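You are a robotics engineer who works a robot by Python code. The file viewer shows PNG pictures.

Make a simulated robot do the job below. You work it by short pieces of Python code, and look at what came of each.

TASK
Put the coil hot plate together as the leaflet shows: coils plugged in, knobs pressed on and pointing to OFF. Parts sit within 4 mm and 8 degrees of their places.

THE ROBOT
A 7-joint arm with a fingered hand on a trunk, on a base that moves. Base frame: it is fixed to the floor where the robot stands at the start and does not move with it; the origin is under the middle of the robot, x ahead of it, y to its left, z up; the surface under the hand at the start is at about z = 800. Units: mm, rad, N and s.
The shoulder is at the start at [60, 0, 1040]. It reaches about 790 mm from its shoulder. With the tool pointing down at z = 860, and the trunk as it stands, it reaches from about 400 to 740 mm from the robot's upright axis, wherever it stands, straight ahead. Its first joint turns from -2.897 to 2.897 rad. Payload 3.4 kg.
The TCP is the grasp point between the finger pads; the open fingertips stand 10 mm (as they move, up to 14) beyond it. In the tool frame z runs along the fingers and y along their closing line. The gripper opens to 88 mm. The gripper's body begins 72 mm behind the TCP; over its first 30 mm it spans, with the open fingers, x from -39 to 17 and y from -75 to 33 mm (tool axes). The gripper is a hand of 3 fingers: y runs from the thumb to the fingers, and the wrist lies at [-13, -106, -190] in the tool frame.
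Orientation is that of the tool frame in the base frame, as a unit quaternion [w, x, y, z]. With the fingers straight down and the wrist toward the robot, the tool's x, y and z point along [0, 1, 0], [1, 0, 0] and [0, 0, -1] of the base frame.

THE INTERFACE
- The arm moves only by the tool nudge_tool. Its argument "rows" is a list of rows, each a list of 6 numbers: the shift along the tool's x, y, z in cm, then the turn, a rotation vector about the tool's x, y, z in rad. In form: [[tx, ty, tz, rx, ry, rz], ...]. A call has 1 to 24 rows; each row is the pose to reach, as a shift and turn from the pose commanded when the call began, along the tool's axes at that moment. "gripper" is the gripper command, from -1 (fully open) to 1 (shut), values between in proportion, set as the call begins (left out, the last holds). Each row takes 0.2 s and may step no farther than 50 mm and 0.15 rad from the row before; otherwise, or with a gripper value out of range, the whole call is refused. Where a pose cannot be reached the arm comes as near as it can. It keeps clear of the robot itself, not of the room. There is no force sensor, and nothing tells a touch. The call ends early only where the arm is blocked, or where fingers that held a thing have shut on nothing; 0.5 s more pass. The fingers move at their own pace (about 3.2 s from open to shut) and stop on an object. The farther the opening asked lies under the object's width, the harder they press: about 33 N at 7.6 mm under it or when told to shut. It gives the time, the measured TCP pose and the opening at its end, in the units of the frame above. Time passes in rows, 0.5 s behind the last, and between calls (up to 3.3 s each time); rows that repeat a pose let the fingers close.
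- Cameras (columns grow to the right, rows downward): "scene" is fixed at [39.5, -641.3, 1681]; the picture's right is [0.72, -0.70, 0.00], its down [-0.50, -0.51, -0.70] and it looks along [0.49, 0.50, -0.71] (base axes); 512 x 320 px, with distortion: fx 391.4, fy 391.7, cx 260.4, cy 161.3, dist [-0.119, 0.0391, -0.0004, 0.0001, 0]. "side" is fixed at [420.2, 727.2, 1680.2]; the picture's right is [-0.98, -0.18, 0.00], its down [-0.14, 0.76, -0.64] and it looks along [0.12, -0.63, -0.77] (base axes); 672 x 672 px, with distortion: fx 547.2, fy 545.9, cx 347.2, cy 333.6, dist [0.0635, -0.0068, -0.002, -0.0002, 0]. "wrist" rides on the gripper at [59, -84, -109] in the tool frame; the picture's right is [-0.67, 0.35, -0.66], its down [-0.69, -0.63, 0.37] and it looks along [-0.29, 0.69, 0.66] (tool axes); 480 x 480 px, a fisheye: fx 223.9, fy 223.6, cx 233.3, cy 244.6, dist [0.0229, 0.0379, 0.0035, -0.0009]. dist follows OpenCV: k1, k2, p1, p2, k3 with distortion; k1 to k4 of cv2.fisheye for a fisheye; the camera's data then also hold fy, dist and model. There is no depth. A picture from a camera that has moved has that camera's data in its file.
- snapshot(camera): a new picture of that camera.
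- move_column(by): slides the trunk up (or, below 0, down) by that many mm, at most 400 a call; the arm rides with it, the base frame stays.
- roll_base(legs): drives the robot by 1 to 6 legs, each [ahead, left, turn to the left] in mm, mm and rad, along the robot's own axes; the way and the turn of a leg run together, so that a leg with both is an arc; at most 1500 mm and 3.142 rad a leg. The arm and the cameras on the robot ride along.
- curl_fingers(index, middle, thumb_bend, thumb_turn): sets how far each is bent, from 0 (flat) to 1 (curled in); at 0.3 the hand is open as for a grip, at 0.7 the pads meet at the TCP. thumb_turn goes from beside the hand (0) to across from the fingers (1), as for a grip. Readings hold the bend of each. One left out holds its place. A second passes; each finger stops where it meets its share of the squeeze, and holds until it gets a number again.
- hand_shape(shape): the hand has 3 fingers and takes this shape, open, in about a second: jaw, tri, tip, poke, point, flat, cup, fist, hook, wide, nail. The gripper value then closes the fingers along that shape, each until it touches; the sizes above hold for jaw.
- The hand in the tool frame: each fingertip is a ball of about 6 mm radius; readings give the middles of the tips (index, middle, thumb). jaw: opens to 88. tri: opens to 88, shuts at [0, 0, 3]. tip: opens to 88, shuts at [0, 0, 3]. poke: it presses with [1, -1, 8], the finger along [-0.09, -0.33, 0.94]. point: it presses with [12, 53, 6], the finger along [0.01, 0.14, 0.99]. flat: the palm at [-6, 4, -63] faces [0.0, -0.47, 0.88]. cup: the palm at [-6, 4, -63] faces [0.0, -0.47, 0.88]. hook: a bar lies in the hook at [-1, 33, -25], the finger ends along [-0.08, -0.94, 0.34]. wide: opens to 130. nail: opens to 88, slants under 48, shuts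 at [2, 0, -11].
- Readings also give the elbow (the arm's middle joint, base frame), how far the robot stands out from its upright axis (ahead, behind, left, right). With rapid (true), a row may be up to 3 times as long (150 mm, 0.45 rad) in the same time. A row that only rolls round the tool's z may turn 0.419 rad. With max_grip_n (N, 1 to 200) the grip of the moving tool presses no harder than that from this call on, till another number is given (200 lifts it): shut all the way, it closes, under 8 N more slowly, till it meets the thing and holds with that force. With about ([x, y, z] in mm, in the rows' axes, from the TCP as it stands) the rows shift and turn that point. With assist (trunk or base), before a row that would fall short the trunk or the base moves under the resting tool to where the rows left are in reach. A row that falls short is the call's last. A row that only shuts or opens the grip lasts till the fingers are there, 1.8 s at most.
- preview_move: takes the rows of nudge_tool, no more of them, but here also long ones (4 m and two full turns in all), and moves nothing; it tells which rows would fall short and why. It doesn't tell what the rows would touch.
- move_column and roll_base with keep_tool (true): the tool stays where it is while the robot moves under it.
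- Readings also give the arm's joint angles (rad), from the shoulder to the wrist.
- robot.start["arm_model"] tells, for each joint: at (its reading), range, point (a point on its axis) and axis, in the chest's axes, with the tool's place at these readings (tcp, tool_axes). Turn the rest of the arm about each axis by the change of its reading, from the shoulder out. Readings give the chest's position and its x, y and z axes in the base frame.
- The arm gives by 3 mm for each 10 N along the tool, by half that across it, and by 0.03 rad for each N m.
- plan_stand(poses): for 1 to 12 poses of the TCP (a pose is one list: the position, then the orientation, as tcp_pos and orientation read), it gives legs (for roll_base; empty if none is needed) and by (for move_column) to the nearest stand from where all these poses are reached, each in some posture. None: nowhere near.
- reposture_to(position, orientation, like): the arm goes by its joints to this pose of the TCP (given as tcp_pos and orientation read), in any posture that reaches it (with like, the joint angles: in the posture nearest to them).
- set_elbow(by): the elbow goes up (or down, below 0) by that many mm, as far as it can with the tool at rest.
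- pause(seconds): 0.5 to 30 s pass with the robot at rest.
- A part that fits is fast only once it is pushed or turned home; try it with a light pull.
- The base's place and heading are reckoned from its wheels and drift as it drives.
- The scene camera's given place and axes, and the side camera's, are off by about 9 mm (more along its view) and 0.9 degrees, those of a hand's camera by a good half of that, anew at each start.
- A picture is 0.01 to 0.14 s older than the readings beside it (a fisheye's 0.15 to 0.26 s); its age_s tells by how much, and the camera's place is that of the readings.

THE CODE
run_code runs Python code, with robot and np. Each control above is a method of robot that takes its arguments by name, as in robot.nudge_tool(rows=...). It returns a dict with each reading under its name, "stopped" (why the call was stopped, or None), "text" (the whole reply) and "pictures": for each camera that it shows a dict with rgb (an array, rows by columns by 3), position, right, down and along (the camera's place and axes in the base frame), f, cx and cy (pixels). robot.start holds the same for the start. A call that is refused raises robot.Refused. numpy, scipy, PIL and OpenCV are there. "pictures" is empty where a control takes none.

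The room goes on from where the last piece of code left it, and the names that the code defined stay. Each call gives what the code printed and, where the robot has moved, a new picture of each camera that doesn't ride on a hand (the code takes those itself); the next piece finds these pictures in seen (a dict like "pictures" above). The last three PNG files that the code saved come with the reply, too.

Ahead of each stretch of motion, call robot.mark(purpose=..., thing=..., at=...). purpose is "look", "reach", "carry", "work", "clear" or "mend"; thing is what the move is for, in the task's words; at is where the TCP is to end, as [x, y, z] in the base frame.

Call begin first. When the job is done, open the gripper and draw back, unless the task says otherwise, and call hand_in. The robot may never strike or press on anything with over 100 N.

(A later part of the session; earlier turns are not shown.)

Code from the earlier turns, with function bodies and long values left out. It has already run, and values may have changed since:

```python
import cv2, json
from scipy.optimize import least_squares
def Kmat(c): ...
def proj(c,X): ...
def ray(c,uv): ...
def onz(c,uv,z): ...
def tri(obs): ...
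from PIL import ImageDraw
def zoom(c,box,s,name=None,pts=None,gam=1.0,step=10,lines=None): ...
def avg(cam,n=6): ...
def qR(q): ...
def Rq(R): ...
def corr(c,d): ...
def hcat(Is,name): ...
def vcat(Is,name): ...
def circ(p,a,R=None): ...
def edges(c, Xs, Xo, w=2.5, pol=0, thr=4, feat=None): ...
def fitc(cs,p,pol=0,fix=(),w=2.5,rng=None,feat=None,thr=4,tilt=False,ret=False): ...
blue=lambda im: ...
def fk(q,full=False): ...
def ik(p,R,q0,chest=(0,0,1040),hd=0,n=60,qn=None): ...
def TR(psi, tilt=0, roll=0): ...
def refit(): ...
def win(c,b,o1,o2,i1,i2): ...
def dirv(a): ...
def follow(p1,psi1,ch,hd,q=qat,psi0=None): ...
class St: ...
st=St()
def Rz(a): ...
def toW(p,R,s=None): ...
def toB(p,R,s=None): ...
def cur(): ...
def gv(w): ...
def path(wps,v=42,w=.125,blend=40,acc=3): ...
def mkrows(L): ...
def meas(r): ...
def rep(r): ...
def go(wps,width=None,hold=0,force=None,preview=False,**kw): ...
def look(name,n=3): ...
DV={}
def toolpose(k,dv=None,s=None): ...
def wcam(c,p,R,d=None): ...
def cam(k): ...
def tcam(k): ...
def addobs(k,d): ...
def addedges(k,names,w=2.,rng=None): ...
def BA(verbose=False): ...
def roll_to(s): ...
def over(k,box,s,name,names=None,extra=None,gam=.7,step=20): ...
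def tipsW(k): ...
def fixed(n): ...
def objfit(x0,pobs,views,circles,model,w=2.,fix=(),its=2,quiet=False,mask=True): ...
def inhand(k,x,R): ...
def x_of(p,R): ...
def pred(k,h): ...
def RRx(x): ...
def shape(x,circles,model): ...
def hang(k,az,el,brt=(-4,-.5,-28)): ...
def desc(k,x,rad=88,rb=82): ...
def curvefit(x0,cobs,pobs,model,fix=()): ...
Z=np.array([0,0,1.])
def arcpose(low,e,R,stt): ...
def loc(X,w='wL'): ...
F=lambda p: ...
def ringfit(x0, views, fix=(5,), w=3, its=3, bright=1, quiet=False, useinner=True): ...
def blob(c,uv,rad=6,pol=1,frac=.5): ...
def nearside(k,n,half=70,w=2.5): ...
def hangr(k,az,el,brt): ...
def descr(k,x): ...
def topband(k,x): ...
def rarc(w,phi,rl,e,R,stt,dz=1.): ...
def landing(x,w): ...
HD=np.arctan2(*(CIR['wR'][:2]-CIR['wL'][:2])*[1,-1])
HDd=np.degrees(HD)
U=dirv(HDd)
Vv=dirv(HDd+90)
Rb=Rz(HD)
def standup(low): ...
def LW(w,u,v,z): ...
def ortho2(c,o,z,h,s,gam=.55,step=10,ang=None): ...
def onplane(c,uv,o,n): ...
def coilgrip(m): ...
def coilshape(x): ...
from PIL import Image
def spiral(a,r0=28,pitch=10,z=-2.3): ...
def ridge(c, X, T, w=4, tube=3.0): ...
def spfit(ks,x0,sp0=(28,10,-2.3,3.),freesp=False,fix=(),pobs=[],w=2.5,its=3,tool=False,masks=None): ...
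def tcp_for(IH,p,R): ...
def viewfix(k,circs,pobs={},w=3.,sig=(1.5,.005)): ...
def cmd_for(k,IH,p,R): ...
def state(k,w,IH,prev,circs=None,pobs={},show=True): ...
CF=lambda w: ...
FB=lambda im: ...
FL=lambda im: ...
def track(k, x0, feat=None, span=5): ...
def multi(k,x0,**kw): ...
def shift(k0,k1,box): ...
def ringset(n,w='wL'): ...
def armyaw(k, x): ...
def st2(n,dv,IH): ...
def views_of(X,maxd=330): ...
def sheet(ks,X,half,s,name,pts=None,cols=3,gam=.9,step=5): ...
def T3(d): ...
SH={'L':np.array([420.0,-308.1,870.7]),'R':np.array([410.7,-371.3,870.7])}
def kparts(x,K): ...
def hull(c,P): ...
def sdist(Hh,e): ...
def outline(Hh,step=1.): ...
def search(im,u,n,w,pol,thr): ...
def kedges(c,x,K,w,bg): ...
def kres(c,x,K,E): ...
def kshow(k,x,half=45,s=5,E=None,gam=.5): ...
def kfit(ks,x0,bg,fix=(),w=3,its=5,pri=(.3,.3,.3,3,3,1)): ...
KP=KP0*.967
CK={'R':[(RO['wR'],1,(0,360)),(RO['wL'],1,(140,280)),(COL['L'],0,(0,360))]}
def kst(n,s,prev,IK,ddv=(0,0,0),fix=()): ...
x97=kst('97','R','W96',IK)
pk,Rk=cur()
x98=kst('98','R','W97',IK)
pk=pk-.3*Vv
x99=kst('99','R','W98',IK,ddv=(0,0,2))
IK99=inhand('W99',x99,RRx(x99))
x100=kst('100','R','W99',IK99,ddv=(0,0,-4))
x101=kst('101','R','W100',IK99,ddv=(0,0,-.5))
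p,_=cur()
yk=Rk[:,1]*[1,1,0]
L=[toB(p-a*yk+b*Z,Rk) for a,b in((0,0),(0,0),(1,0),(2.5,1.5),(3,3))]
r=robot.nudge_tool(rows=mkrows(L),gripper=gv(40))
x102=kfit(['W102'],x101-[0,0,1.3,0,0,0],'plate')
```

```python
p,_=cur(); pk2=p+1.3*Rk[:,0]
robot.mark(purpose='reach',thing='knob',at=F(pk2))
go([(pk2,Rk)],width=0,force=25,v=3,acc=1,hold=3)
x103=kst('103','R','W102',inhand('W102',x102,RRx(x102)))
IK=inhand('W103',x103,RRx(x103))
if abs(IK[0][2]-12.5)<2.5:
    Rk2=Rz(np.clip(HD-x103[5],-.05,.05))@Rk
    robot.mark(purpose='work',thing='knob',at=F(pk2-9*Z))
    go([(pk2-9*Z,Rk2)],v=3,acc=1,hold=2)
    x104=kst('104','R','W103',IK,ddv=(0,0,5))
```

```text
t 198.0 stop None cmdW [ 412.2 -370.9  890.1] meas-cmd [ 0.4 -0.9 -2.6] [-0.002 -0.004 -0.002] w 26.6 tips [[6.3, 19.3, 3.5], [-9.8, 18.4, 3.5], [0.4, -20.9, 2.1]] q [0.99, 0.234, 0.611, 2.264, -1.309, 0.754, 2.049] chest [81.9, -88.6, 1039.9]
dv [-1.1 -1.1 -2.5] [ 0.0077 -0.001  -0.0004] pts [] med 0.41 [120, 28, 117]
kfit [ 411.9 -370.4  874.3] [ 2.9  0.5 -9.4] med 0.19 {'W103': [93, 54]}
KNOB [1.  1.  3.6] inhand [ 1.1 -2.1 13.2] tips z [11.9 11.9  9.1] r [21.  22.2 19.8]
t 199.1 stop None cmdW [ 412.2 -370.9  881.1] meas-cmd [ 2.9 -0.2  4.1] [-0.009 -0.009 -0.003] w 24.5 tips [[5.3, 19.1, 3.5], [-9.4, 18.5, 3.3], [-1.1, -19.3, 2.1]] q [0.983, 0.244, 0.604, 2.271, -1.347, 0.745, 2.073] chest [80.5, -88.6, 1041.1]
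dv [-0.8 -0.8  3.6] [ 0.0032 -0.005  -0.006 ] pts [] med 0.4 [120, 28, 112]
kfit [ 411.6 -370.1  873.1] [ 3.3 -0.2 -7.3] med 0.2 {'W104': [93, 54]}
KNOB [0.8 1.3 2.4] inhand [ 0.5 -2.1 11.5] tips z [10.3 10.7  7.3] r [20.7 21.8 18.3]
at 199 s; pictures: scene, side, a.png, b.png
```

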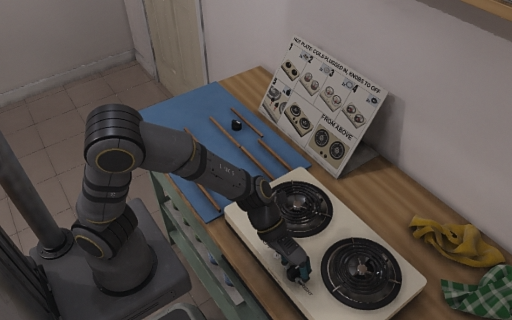

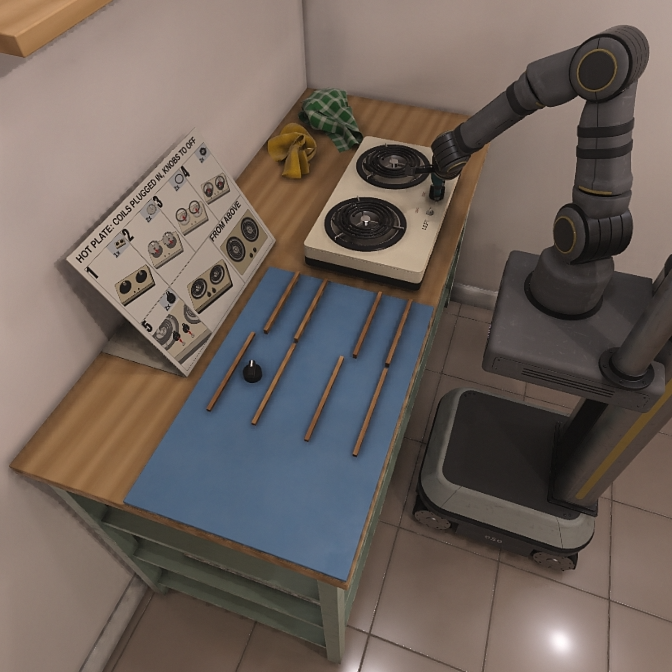

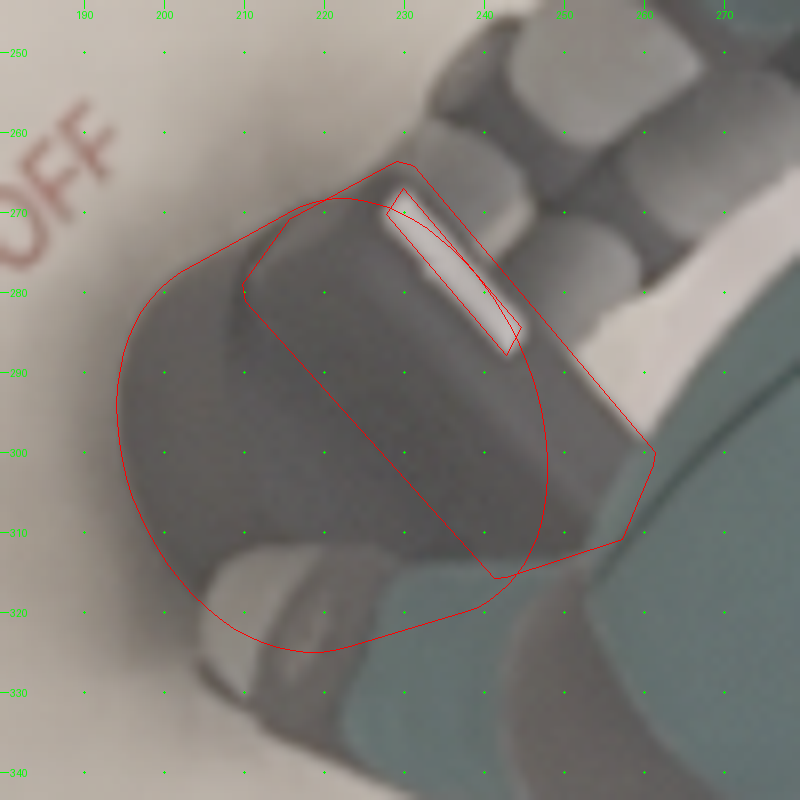

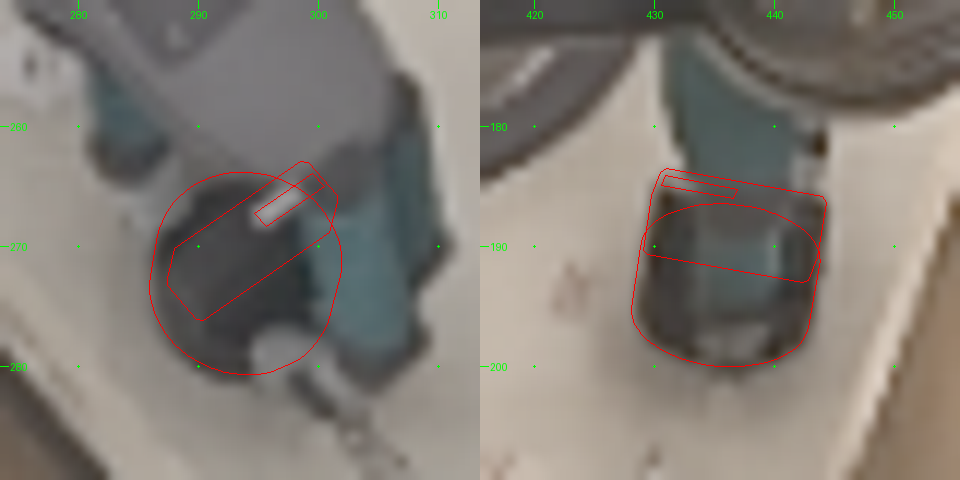

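```python
def markz(k,x,s):
    c=cam(k); m=kparts(x,KP)[2]; u=proj(c,m); u0=u.mean(0); im=c['rgb'].astype(float).mean(2)
    Hh=hull(c,m); yy,xx=np.mgrid[int(u0[1])-20:int(u0[1])+21,int(u0[0])-20:int(u0[0])+21]; P=np.c_[xx.ravel(),yy.ravel()]; d=sdist(Hh,P.astype(float)); P=P[d<2]; g=im[P[:,1],P[:,0]]
    lo,hi=np.percentile(g,10),np.percentile(g,92); wt=np.clip(((g-lo)/(hi-lo)-.3)/.4,0,1); uc=wt@P/wt.sum(); C=np.cov(P.T,aweights=wt+1e-9); e=np.linalg.eigh(C)[1][:,1]
    h=(SH[s]-c['position'])*[1,1,0]; n=np.cross(Z,h/np.linalg.norm(h))
    q=least_squares(lambda q:proj(c,SH[s]+KP[6:8].mean()*np.r_[np.cos(x[5]),np.sin(x[5]),0]+q[0]*Z+q[1]*n)-uc,[28,0]).x
    a,b=onz(c,uc+6*e,870.7+q[0]),onz(c,uc-6*e,870.7+q[0]); d=np.ravel(a-b); d*=np.sign(d@U)
    print(k,'bottom z',(q[0]-KP[5]).round(2),'side',q[1].round(2),'yaw',np.degrees(np.arctan2(d[1],d[0])).round(1))
for k,x in(('W97',x97),('W98',x98),('W99',x99),('W100',x100),('W101',x101),('W102',x102),('W103',x103),('W104',x104)): markz(k,x,'R')
```

```text
W97 bottom z 17.51 side 0.47 yaw -6.8
W98 bottom z 9.15 side -0.15 yaw -7.8
W99 bottom z 1.73 side 0.79 yaw -5.5
W100 bottom z 1.52 side 1.04 yaw -7.0
W101 bottom z 3.04 side 0.86 yaw -5.5
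W102 bottom z 3.66 side 1.36 yaw -3.9
W103 bottom z 3.0 side 1.79 yaw -6.7
W104 bottom z 2.2 side 1.04 yaw -5.4
at 199 s; pictures: none, as the robot has not moved
```

```python
IK=inhand('W104',x104,RRx(x104)); Rk3=Rz(np.radians(-1.2))@Rk2; pk3=pk2-.8*U
robot.mark(purpose='work',thing='knob',at=F(pk3-13*Z))
go([(pk3-13*Z,Rk3)],v=3,acc=1,hold=2)
x105=kst('105','R','W104',IK,ddv=(0,0,2.5)); markz('W105',x105,'R')
```

```text
t 200.0 stop None cmdW [ 411.4 -370.8  877.1] meas-cmd [ 3.9 -1.   7. ] [-0.01  -0.005 -0.002] w 24.7 tips [[5.3, 19.1, 3.5], [-9.4, 18.5, 3.3], [-2.6, -20.0, 1.2]] q [0.976, 0.257, 0.602, 2.26, -1.34, 0.764, 2.082] chest [80.4, -88.1, 1041.0]
dv [ 0.  -0.9  6.9] [ 0.0011 -0.0021  0.0015] pts [] med 0.3 [120, 27, 118]
kfit [ 411.8 -370.5  872.9] [ 2.9 -0.4 -7.1] med 0.19 {'W105': [97, 54]}
KNOB [1.  1.  2.2] inhand [ 0.7 -1.8 11.1] tips z [ 9.7 10.2  7.9] r [20.5 21.7 19.4]
W105 bottom z 2.01 side 1.3 yaw -5.9
at 200 s; pictures: scene, side, a.png, b.png
```

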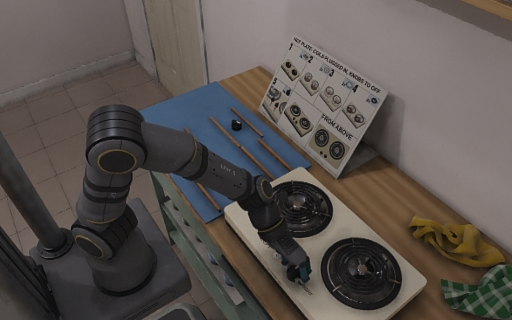

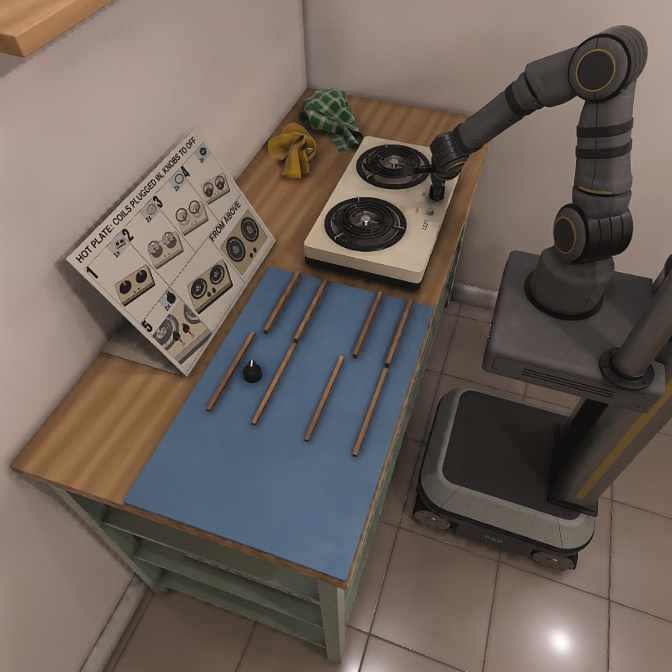

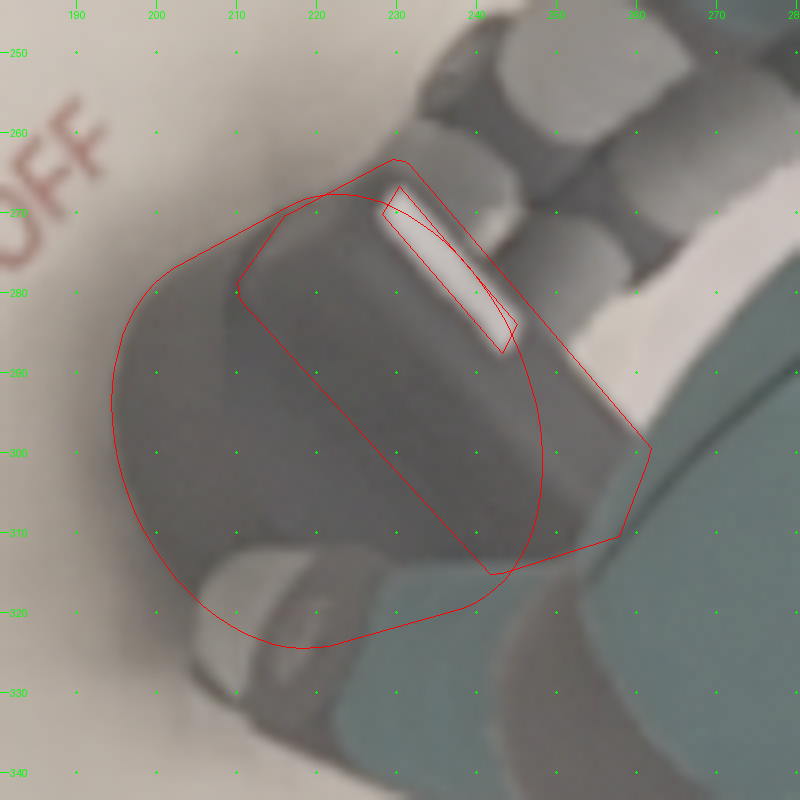

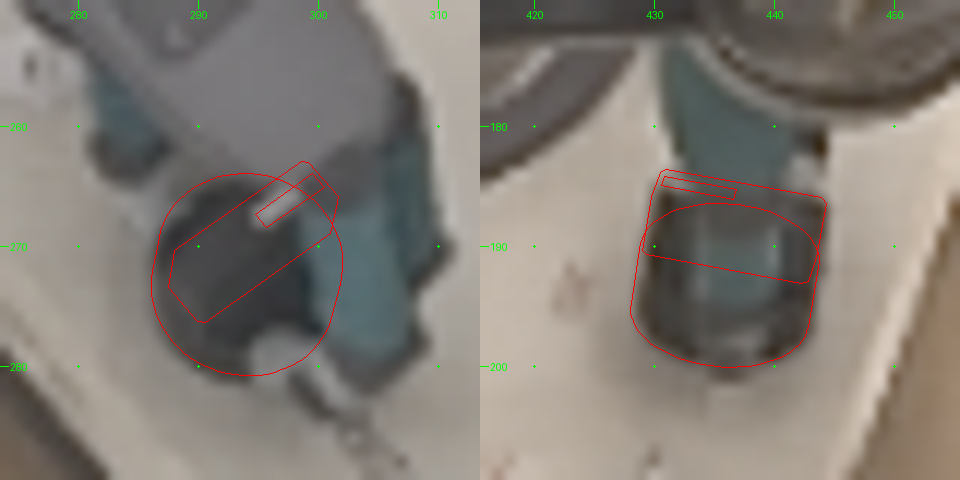

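```python
IK=inhand('W105',x105,RRx(x105))
robot.mark(purpose='work',thing='knob',at=F(pk3+.7*Z))
go([(pk3+.7*Z,Rk3)],v=3.5,acc=2,hold=2)
x106=kst('106','R','W105',IK,ddv=(0,0,-12)); markz('W106',x106,'R')
```

```text
t 201.5 stop None cmdW [ 411.4 -370.8  890.8] meas-cmd [-0.4 -0.6 -4.2] [-0.003  0.004 -0.002] w 23.7 tips [[5.3, 19.1, 3.5], [-9.4, 18.5, 3.3], [-0.8, -20.3, 1.6]] q [0.979, 0.236, 0.604, 2.262, -1.306, 0.761, 2.051] chest [82.4, -88.5, 1041.3]
dv [-0.2 -0.6 -4.4] [ 0.0074  0.0025 -0.0025] pts [] med 0.31 [120, 27, 120]
kfit [ 412.  -370.2  873.9] [ 1.4  0.4 -8. ] med 0.19 {'W106': [94, 54]}
KNOB [1.1 1.3 3.2] inhand [ 1.1 -1.8 12.4] tips z [10.5 10.8  9.4] r [20.6 22.1 19.3]
W106 bottom z 1.9 side 1.33 yaw -5.3
at 202 s; pictures: scene, side, a.png, b.png
```

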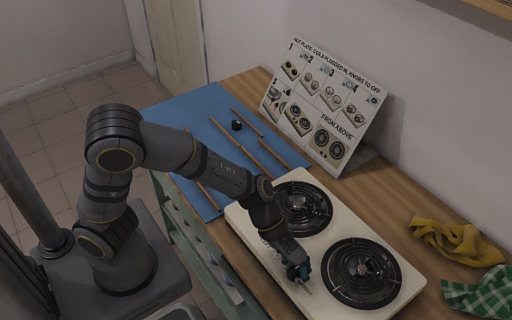

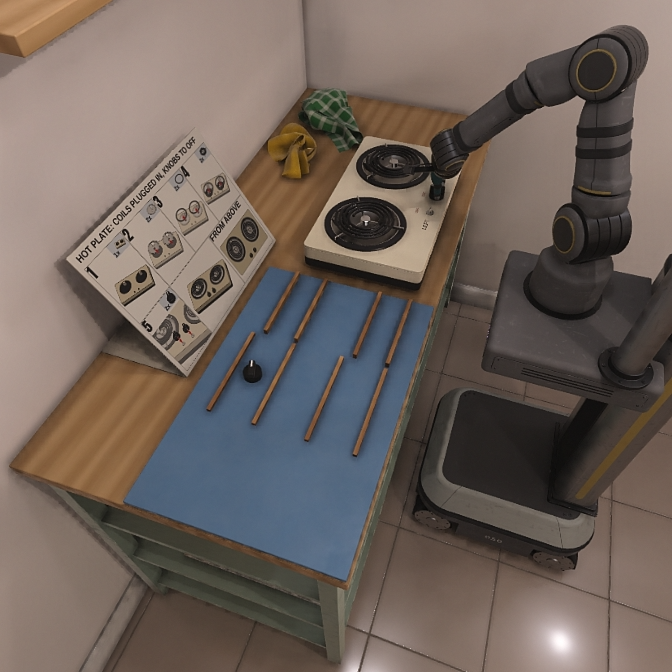

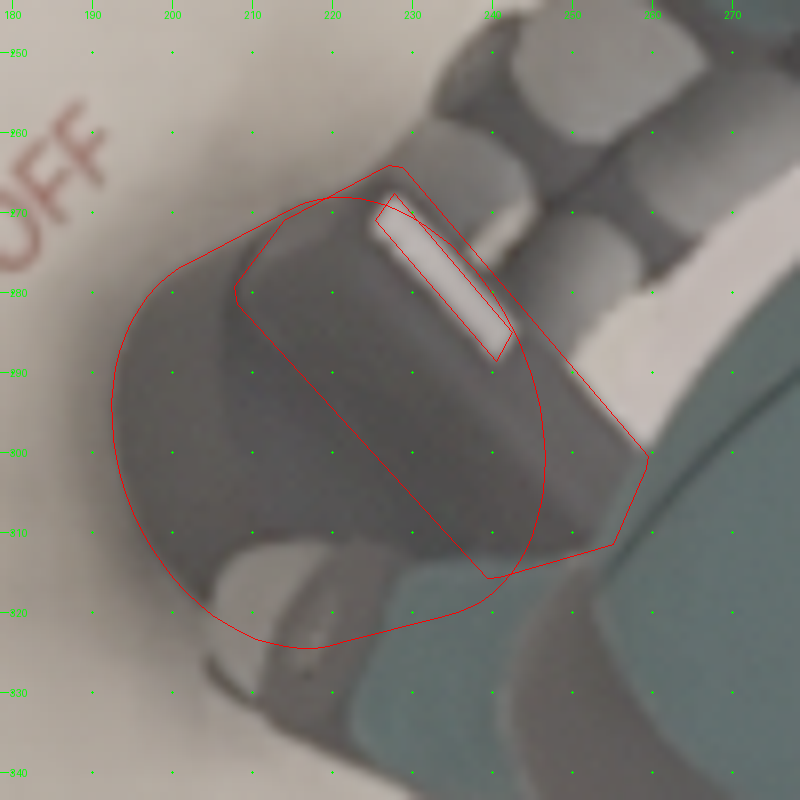

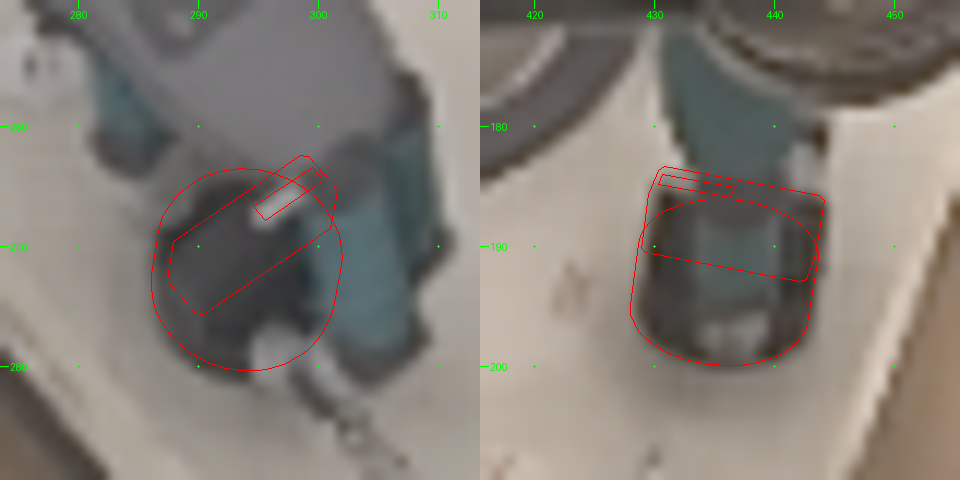

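```python
IK=inhand('W106',x106,RRx(x106))
robot.mark(purpose='work',thing='knob',at=F(pk3+2.3*Z))
go([(pk3+2.3*Z,Rk3)],v=3.5,acc=1,hold=2)
x107=kst('107','R','W106',IK,ddv=(0,0,-1)); markz('W107',x107,'R')
```

```text
t 202.3 stop None cmdW [ 411.4 -370.8  892.4] meas-cmd [ 0.1 -0.8 -1.5] [-0.004 -0.001 -0.002] w 23.4 tips [[5.7, 20.4, 3.2], [-9.4, 18.5, 3.3], [-0.8, -20.3, 1.6]] q [0.979, 0.229, 0.607, 2.262, -1.297, 0.761, 2.042] chest [82.3, -88.3, 1041.5]
dv [-0.3 -0.3 -3. ] [ 0.0052  0.0017 -0.0018] pts [] med 0.4 [120, 28, 117]
kfit [ 411.9 -369.9  876.8] [ 2.   1.5 -9.4] med 0.21 {'W107': [91, 54]}
KNOB [1.  1.5 6.1] inhand [ 1.1 -1.8 12.6] tips z [11.4 11.   9.2] r [21.8 22.1 19.5]
W107 bottom z 4.39 side 1.82 yaw -5.5
at 202 s; pictures: scene, side, a.png, b.png
```

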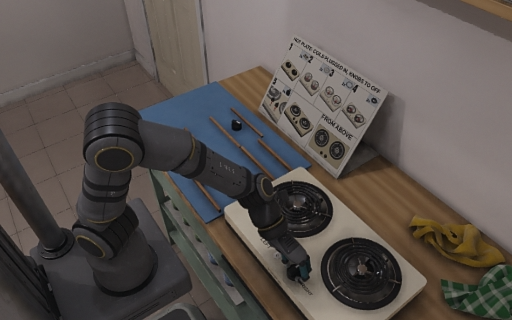

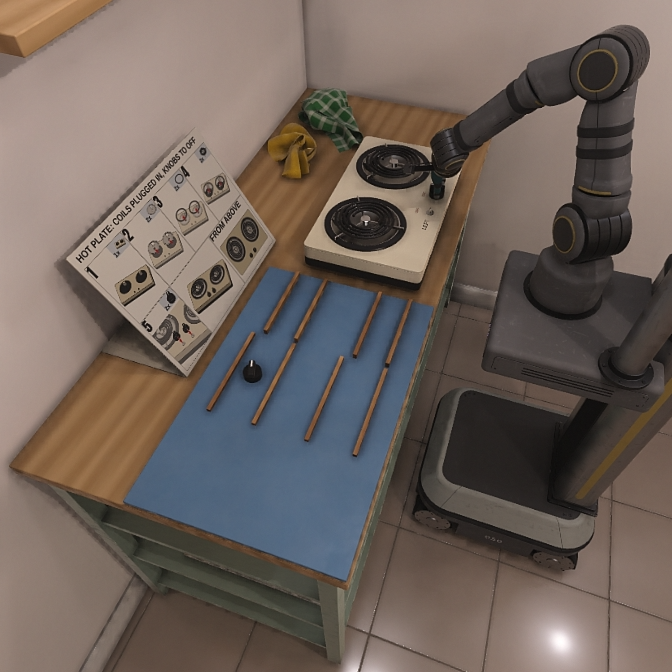

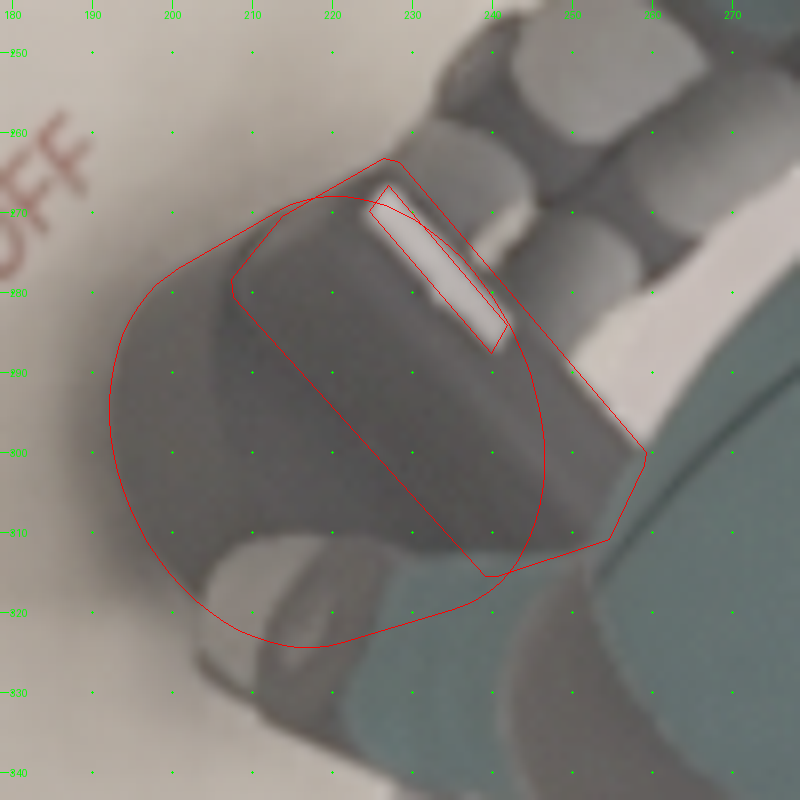

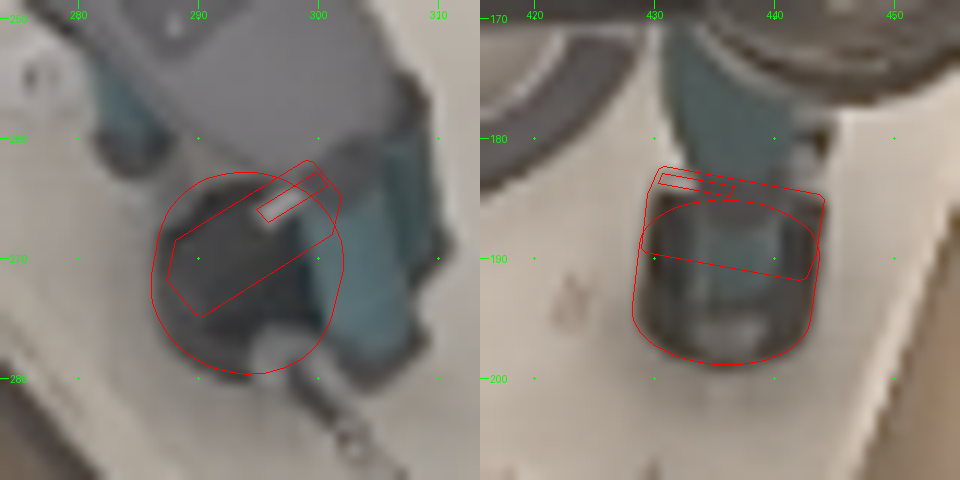

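```python
IK=inhand('W107',x107,RRx(x107))
robot.mark(purpose='mend',thing='knob',at=F(pk3+22*Z))
go([(pk3+22*Z,Rk3)],v=6,acc=2,hold=2)
x108=kst('108','R','W107',IK,ddv=(0,0,0)); markz('W108',x108,'R')
```

```text
t 203.8 stop None cmdW [ 411.4 -370.8  912.1] meas-cmd [ 0.3 -0.5 -1.6] [-0.004 -0.001 -0.002] w 23.4 tips [[4.3, 18.7, 3.1], [-10.2, 18.1, 3.1], [-0.8, -20.3, 1.6]] q [0.997, 0.159, 0.62, 2.25, -1.19, 0.759, 1.932] chest [82.4, -88.0, 1041.5]
dv [-0.4 -0.3 -2. ] [ 0.0042  0.003  -0.0002] pts [] med 0.3 [120, 30, 104]
kfit [ 411.2 -370.3  897.4] [ 1.5  2.  -9. ] med 0.2 {'W108': [91, 54]}
KNOB [ 0.3  1.1 26.7] inhand [ 0.5 -1.5 12.7] tips z [11.2 11.   9.4] r [19.7 21.6 19.7]
W108 bottom z 25.38 side 1.25 yaw -5.3
at 204 s; pictures: scene, side, a.png, b.png
```

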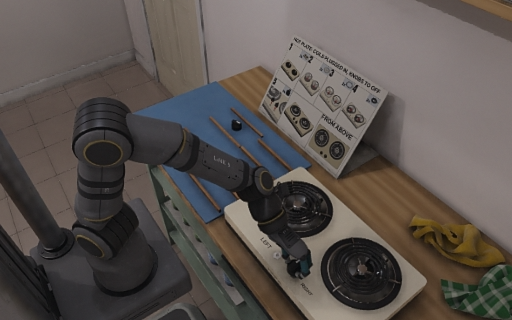

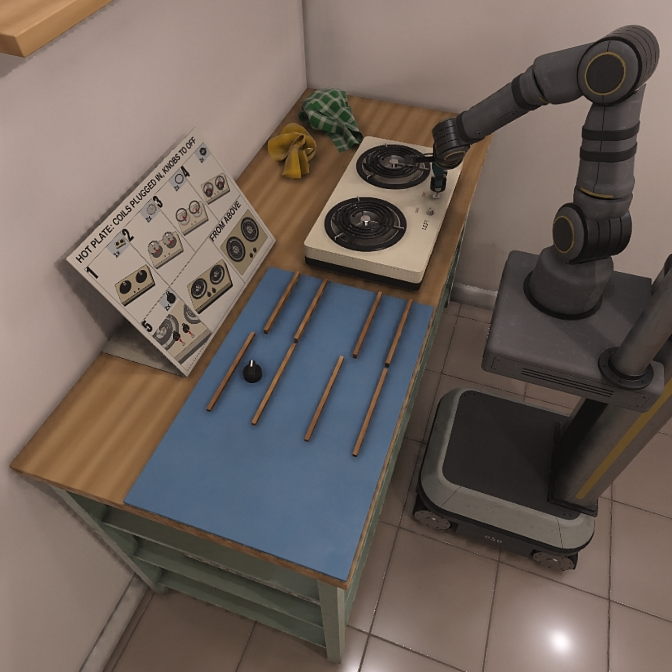

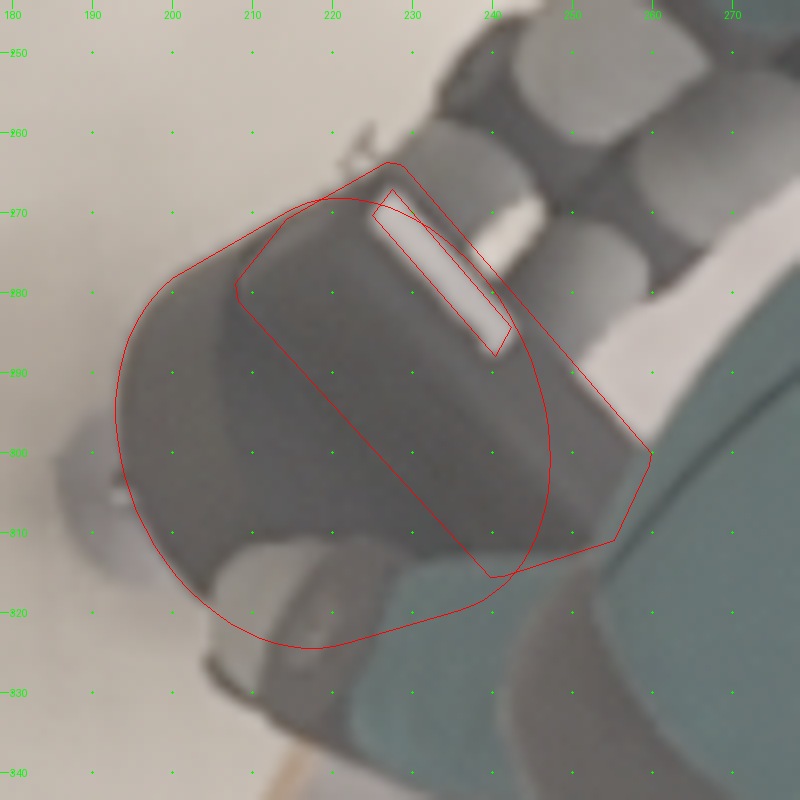

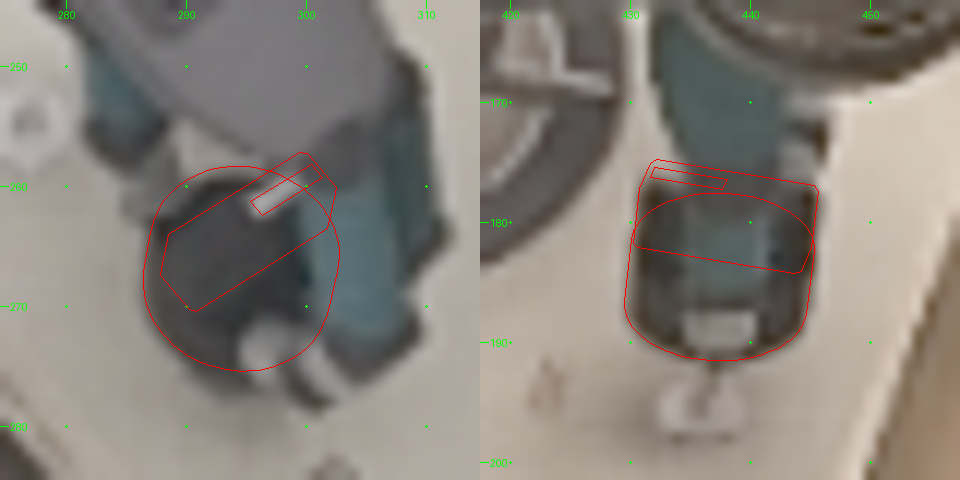

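```python
IK=inhand('W108',x108,RRx(x108))
w=cmd_for('W108',IK,SH['R']+.5*U+.7*Vv+18*Z,RRx(np.r_[0,0,0,np.radians([.6,.3,HDd-1.3])])); pk,Rk=w
robot.mark(purpose='work',thing='knob',at=F(pk-24.5*Z))
go([(pk,Rk),(pk-10*Z,Rk)],v=4,acc=2,blend=2,hold=1)
x109=kst('109','R','W108',IK,ddv=(0,0,1.5))
if x109[2]-870.7<11.5:
    go([(pk-24.5*Z,Rk)],v=3.5,acc=1,hold=3)
    x110=kst('110','R','W109',(IK[0]-[0,0,1.2],IK[1]),ddv=(0,0,6.5)); markz('W110',x110,'R')
```

```text
t 205.4 stop None cmdW [ 411.1 -370.9  893.4] meas-cmd [-0.8 -0.3 -1.8] [-0.001 -0.001 -0.   ] w 23.4 tips [[4.3, 18.7, 3.1], [-10.2, 18.1, 3.1], [-2.4, -20.0, 2.1]] q [0.974, 0.204, 0.593, 2.285, -1.318, 0.735, 2.089] chest [82.4, -88.0, 1041.5]
dv [-0.4 -0.7  0.6] [0.0099 0.0016 0.0009] pts [] med 0.31 [120, 28, 87]
kfit [ 411.2 -370.7  881.4] [ 1.4 -0.  -9.1] med 0.2 {'W109': [98, 54]}
KNOB [ 0.4  0.7 10.7] inhand [ 0.4 -1.8 12.5] tips z [11.3 11.1  8.7] r [19.9 21.8 19.3]
t 207.0 stop None cmdW [ 411.1 -370.9  878.9] meas-cmd [-1.  -1.6  5.1] [-0.004 -0.008  0.   ] w 24.3 tips [[4.3, 18.7, 3.1], [-10.1, 17.8, 1.8], [-2.4, -20.0, 2.1]] q [0.958, 0.237, 0.579, 2.283, -1.367, 0.74, 2.14] chest [83.3, -87.4, 1041.4]
dv [ 0.1 -0.4  5.3] [ 0.0068 -0.0052 -0.0002] pts [] med 0.48 [120, 27, 114]
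kfit [ 411.6 -370.4  873.1] [ 2.7 -0.4 -8.2] med 0.2 {'W110': [97, 54]}
KNOB [0.7 1.  2.4] inhand [ 0.2 -1.7 11.1] tips z [10.3 11.4  6.7] r [19.8 21.  19.4]
W110 bottom z 2.35 side 0.9 yaw -7.1
at 207 s; pictures: scene, side, a.png, b.png
```

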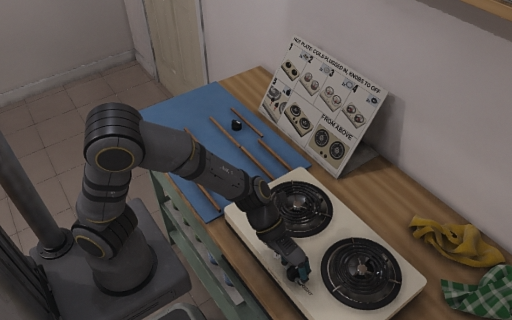

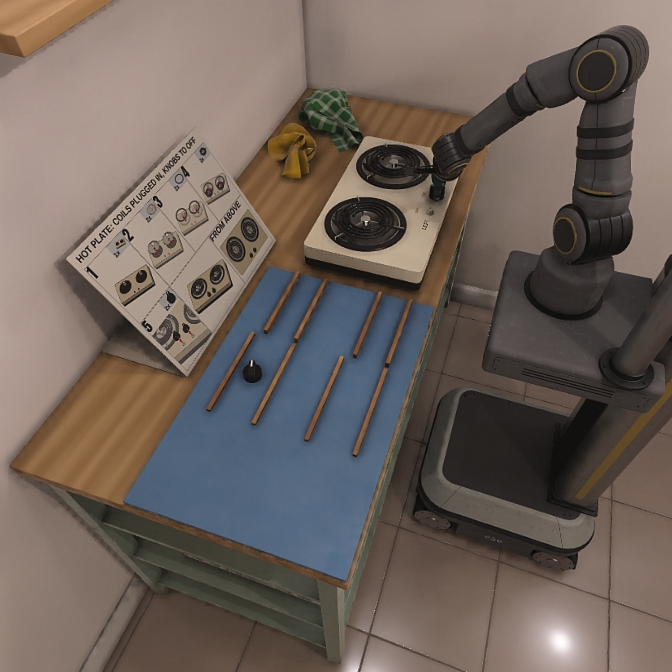

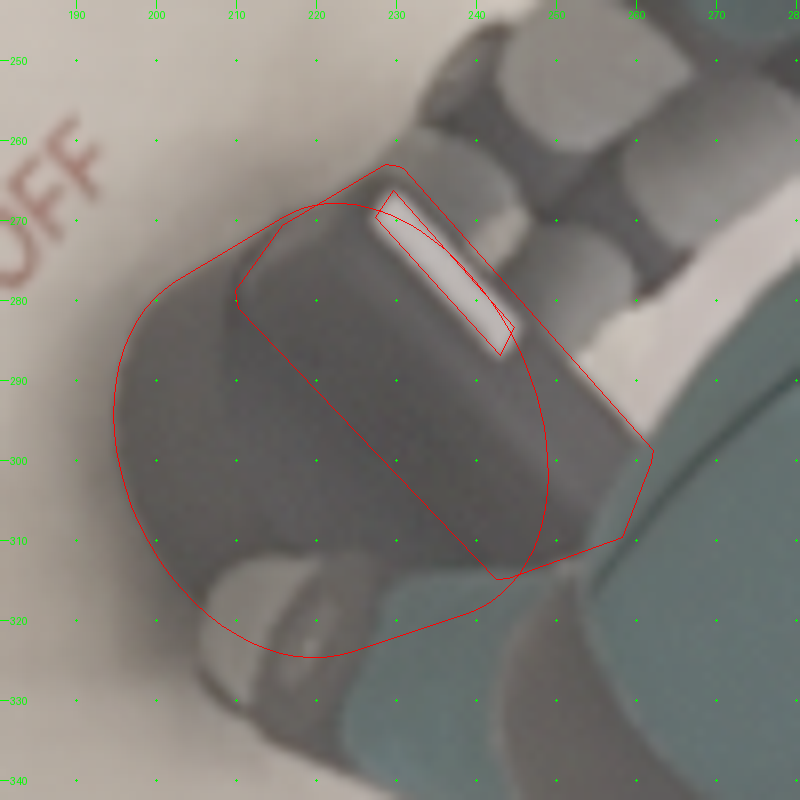

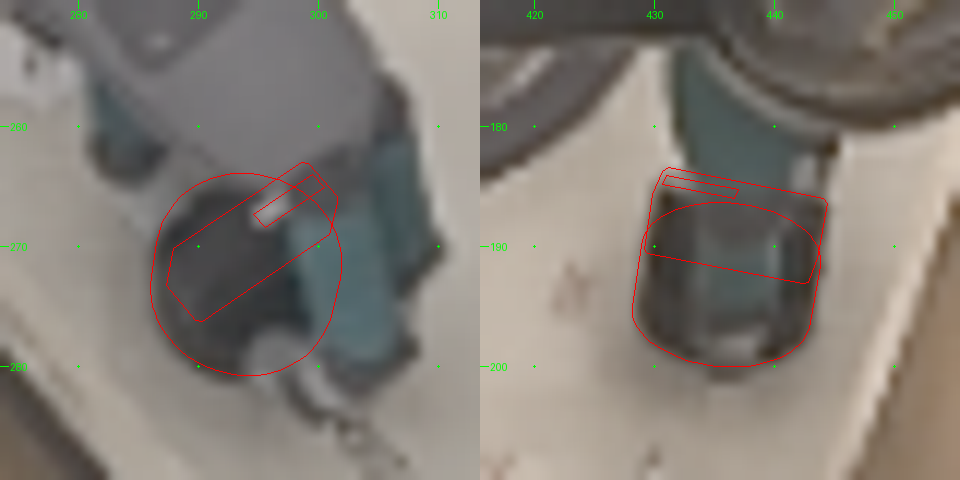

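```python
robot.mark(purpose='work',thing='knob',at=F(pk-26.5*Z))
go([(pk-26.5*Z,Rk)],v=3.5,acc=1,hold=2)
robot.mark(purpose='work',thing='knob',at=F(pk-14.3*Z))
go([(pk-14.3*Z,Rk)],v=3.5,acc=2,hold=2)
x111=kst('111','R','W110',IK,ddv=(0,0,-8.5)); markz('W111',x111,'R')
```

```text
t 207.7 stop None cmdW [ 411.1 -370.9  876.9] meas-cmd [-1.1 -1.4  6.8] [-0.004 -0.008  0.   ] w 24.6 tips [[5.0, 20.7, 3.1], [-10.1, 17.8, 1.8], [-2.4, -20.0, 2.1]] q [0.956, 0.237, 0.579, 2.285, -1.372, 0.74, 2.147] chest [83.3, -87.4, 1041.4]
t 209.2 stop None cmdW [ 411.1 -370.9  889.1] meas-cmd [ 1.6  0.4 -3.2] [-0.001 -0.003 -0.   ] w 24.0 tips [[5.0, 20.7, 3.1], [-9.8, 17.7, 3.4], [-2.4, -20.0, 2.1]] q [0.962, 0.22, 0.581, 2.286, -1.339, 0.733, 2.114] chest [81.6, -89.1, 1040.2]
dv [-0.2 -0.2 -3.1] [ 0.0121 -0.0002  0.001 ] pts [] med 0.5 [120, 27, 103]
kfit [ 411.6 -370.2  873.8] [ 2.1  0.1 -9. ] med 0.19 {'W111': [97, 54]}
KNOB [0.8 1.2 3.1] inhand [ 0.6 -1.7 12.2] tips z [11.4 10.6  8.2] r [21.8 21.2 19.5]
W111 bottom z 2.39 side 0.98 yaw -7.6
at 209 s; pictures: scene, side, a.png, b.png
```

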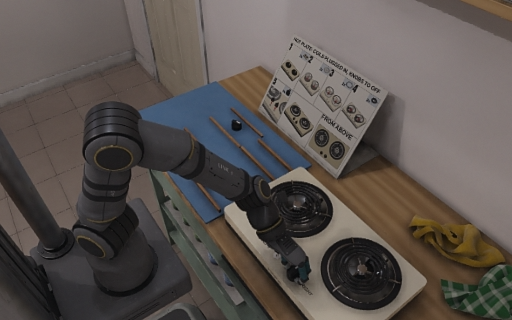

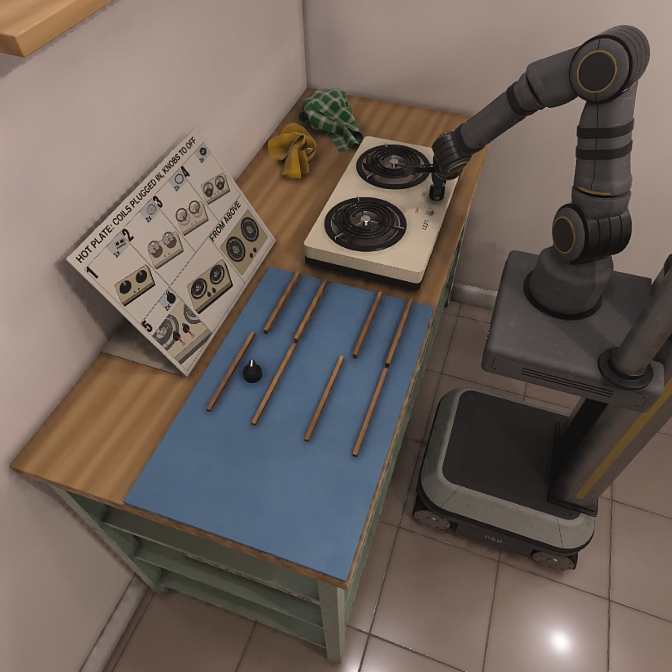

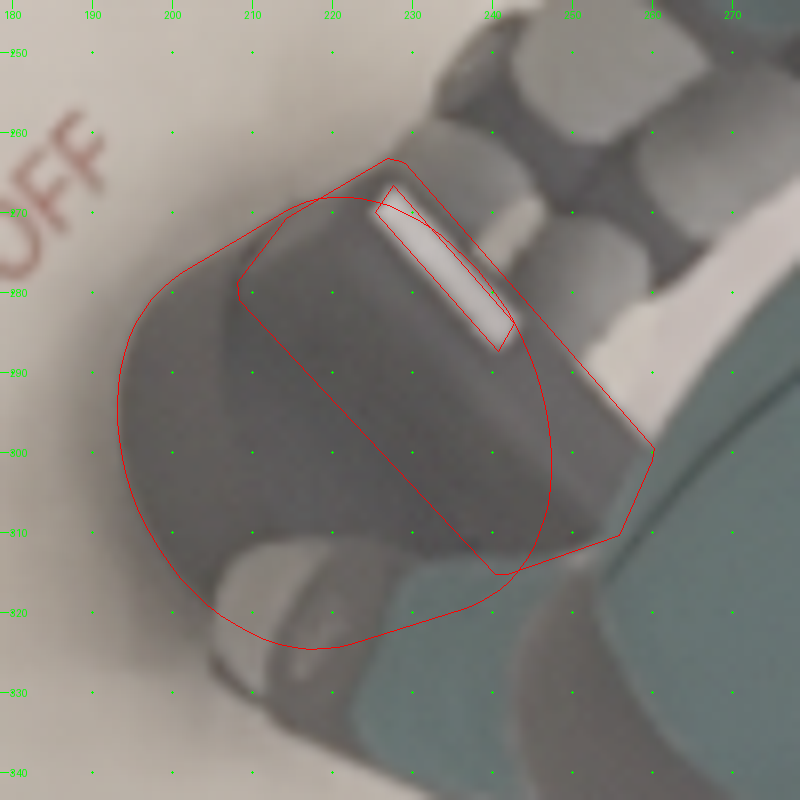

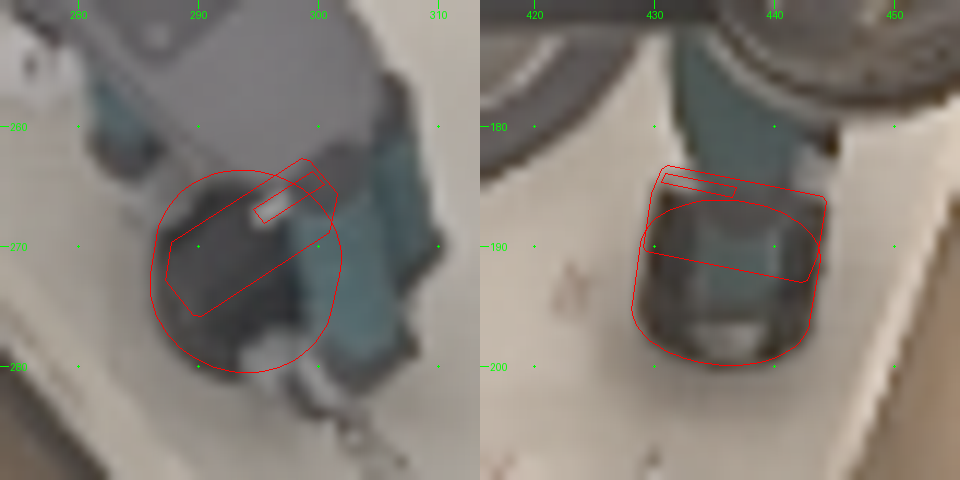

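```python
def side(k,xp,s=5):
    c=tcam(k); y=np.arange(-70,70,1/s); z=np.arange(-50,20,1/s); Y,Zz=np.meshgrid(y,z); uv=proj(c,np.stack([np.full_like(Y,xp),Y,Zz],-1)).astype(np.float32)
    im=cv2.remap(c['rgb'],uv[...,0],uv[...,1],cv2.INTER_CUBIC); I=Image.fromarray((255*(im/255.)**.5).astype(np.uint8)); D=ImageDraw.Draw(I)
    for a in range(-60,70,10):
        D.text(((a+70)*s-6,0),str(a),fill=(0,255,0))
        for b in range(-40,20,10): D.ellipse([(a+70)*s-1,(b+50)*s-1,(a+70)*s+1,(b+50)*s+1],fill=(255,0,0) if b==0 else (0,255,0))
    return I
vcat([side('W91',10),side('W111',10)],'a.png')
def sideF(k,w,xp,s=5):
    c=cam(k); p,R=toolpose(w); y=np.arange(-70,70,1/s); z=np.arange(-50,20,1/s); Y,Zz=np.meshgrid(y,z); uv=proj(c,p+np.stack([np.full_like(Y,xp),Y,Zz],-1)@R.T).astype(np.float32)
    im=cv2.remap(c['rgb'],uv[...,0],uv[...,1],cv2.INTER_CUBIC); I=Image.fromarray((255*(im/255.)**.5).astype(np.uint8)); D=ImageDraw.Draw(I)
    for a in range(-60,70,10):
        D.text(((a+70)*s-6,0),str(a),fill=(0,255,0))
        for b in range(-40,20,10): D.ellipse([(a+70)*s-1,(b+50)*s-1,(a+70)*s+1,(b+50)*s+1],fill=(255,0,0) if b==0 else (0,255,0))
    return I
DV['W91']=np.array([0,-3.5,-6,0,0,0.])
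vcat([sideF('C90','W91',-5),sideF('C108','W108',-9)],'b.png')
print(shift('S89','S111',(300,350,390,460)))
hcat([zoom(cam(k),(195,320,400,465),3,None,step=50) for k in('S89','S111')],'c.png')
```

```text
[-0.03127042  0.03753405]
at 209 s; pictures: a.png, b.png, c.png
```

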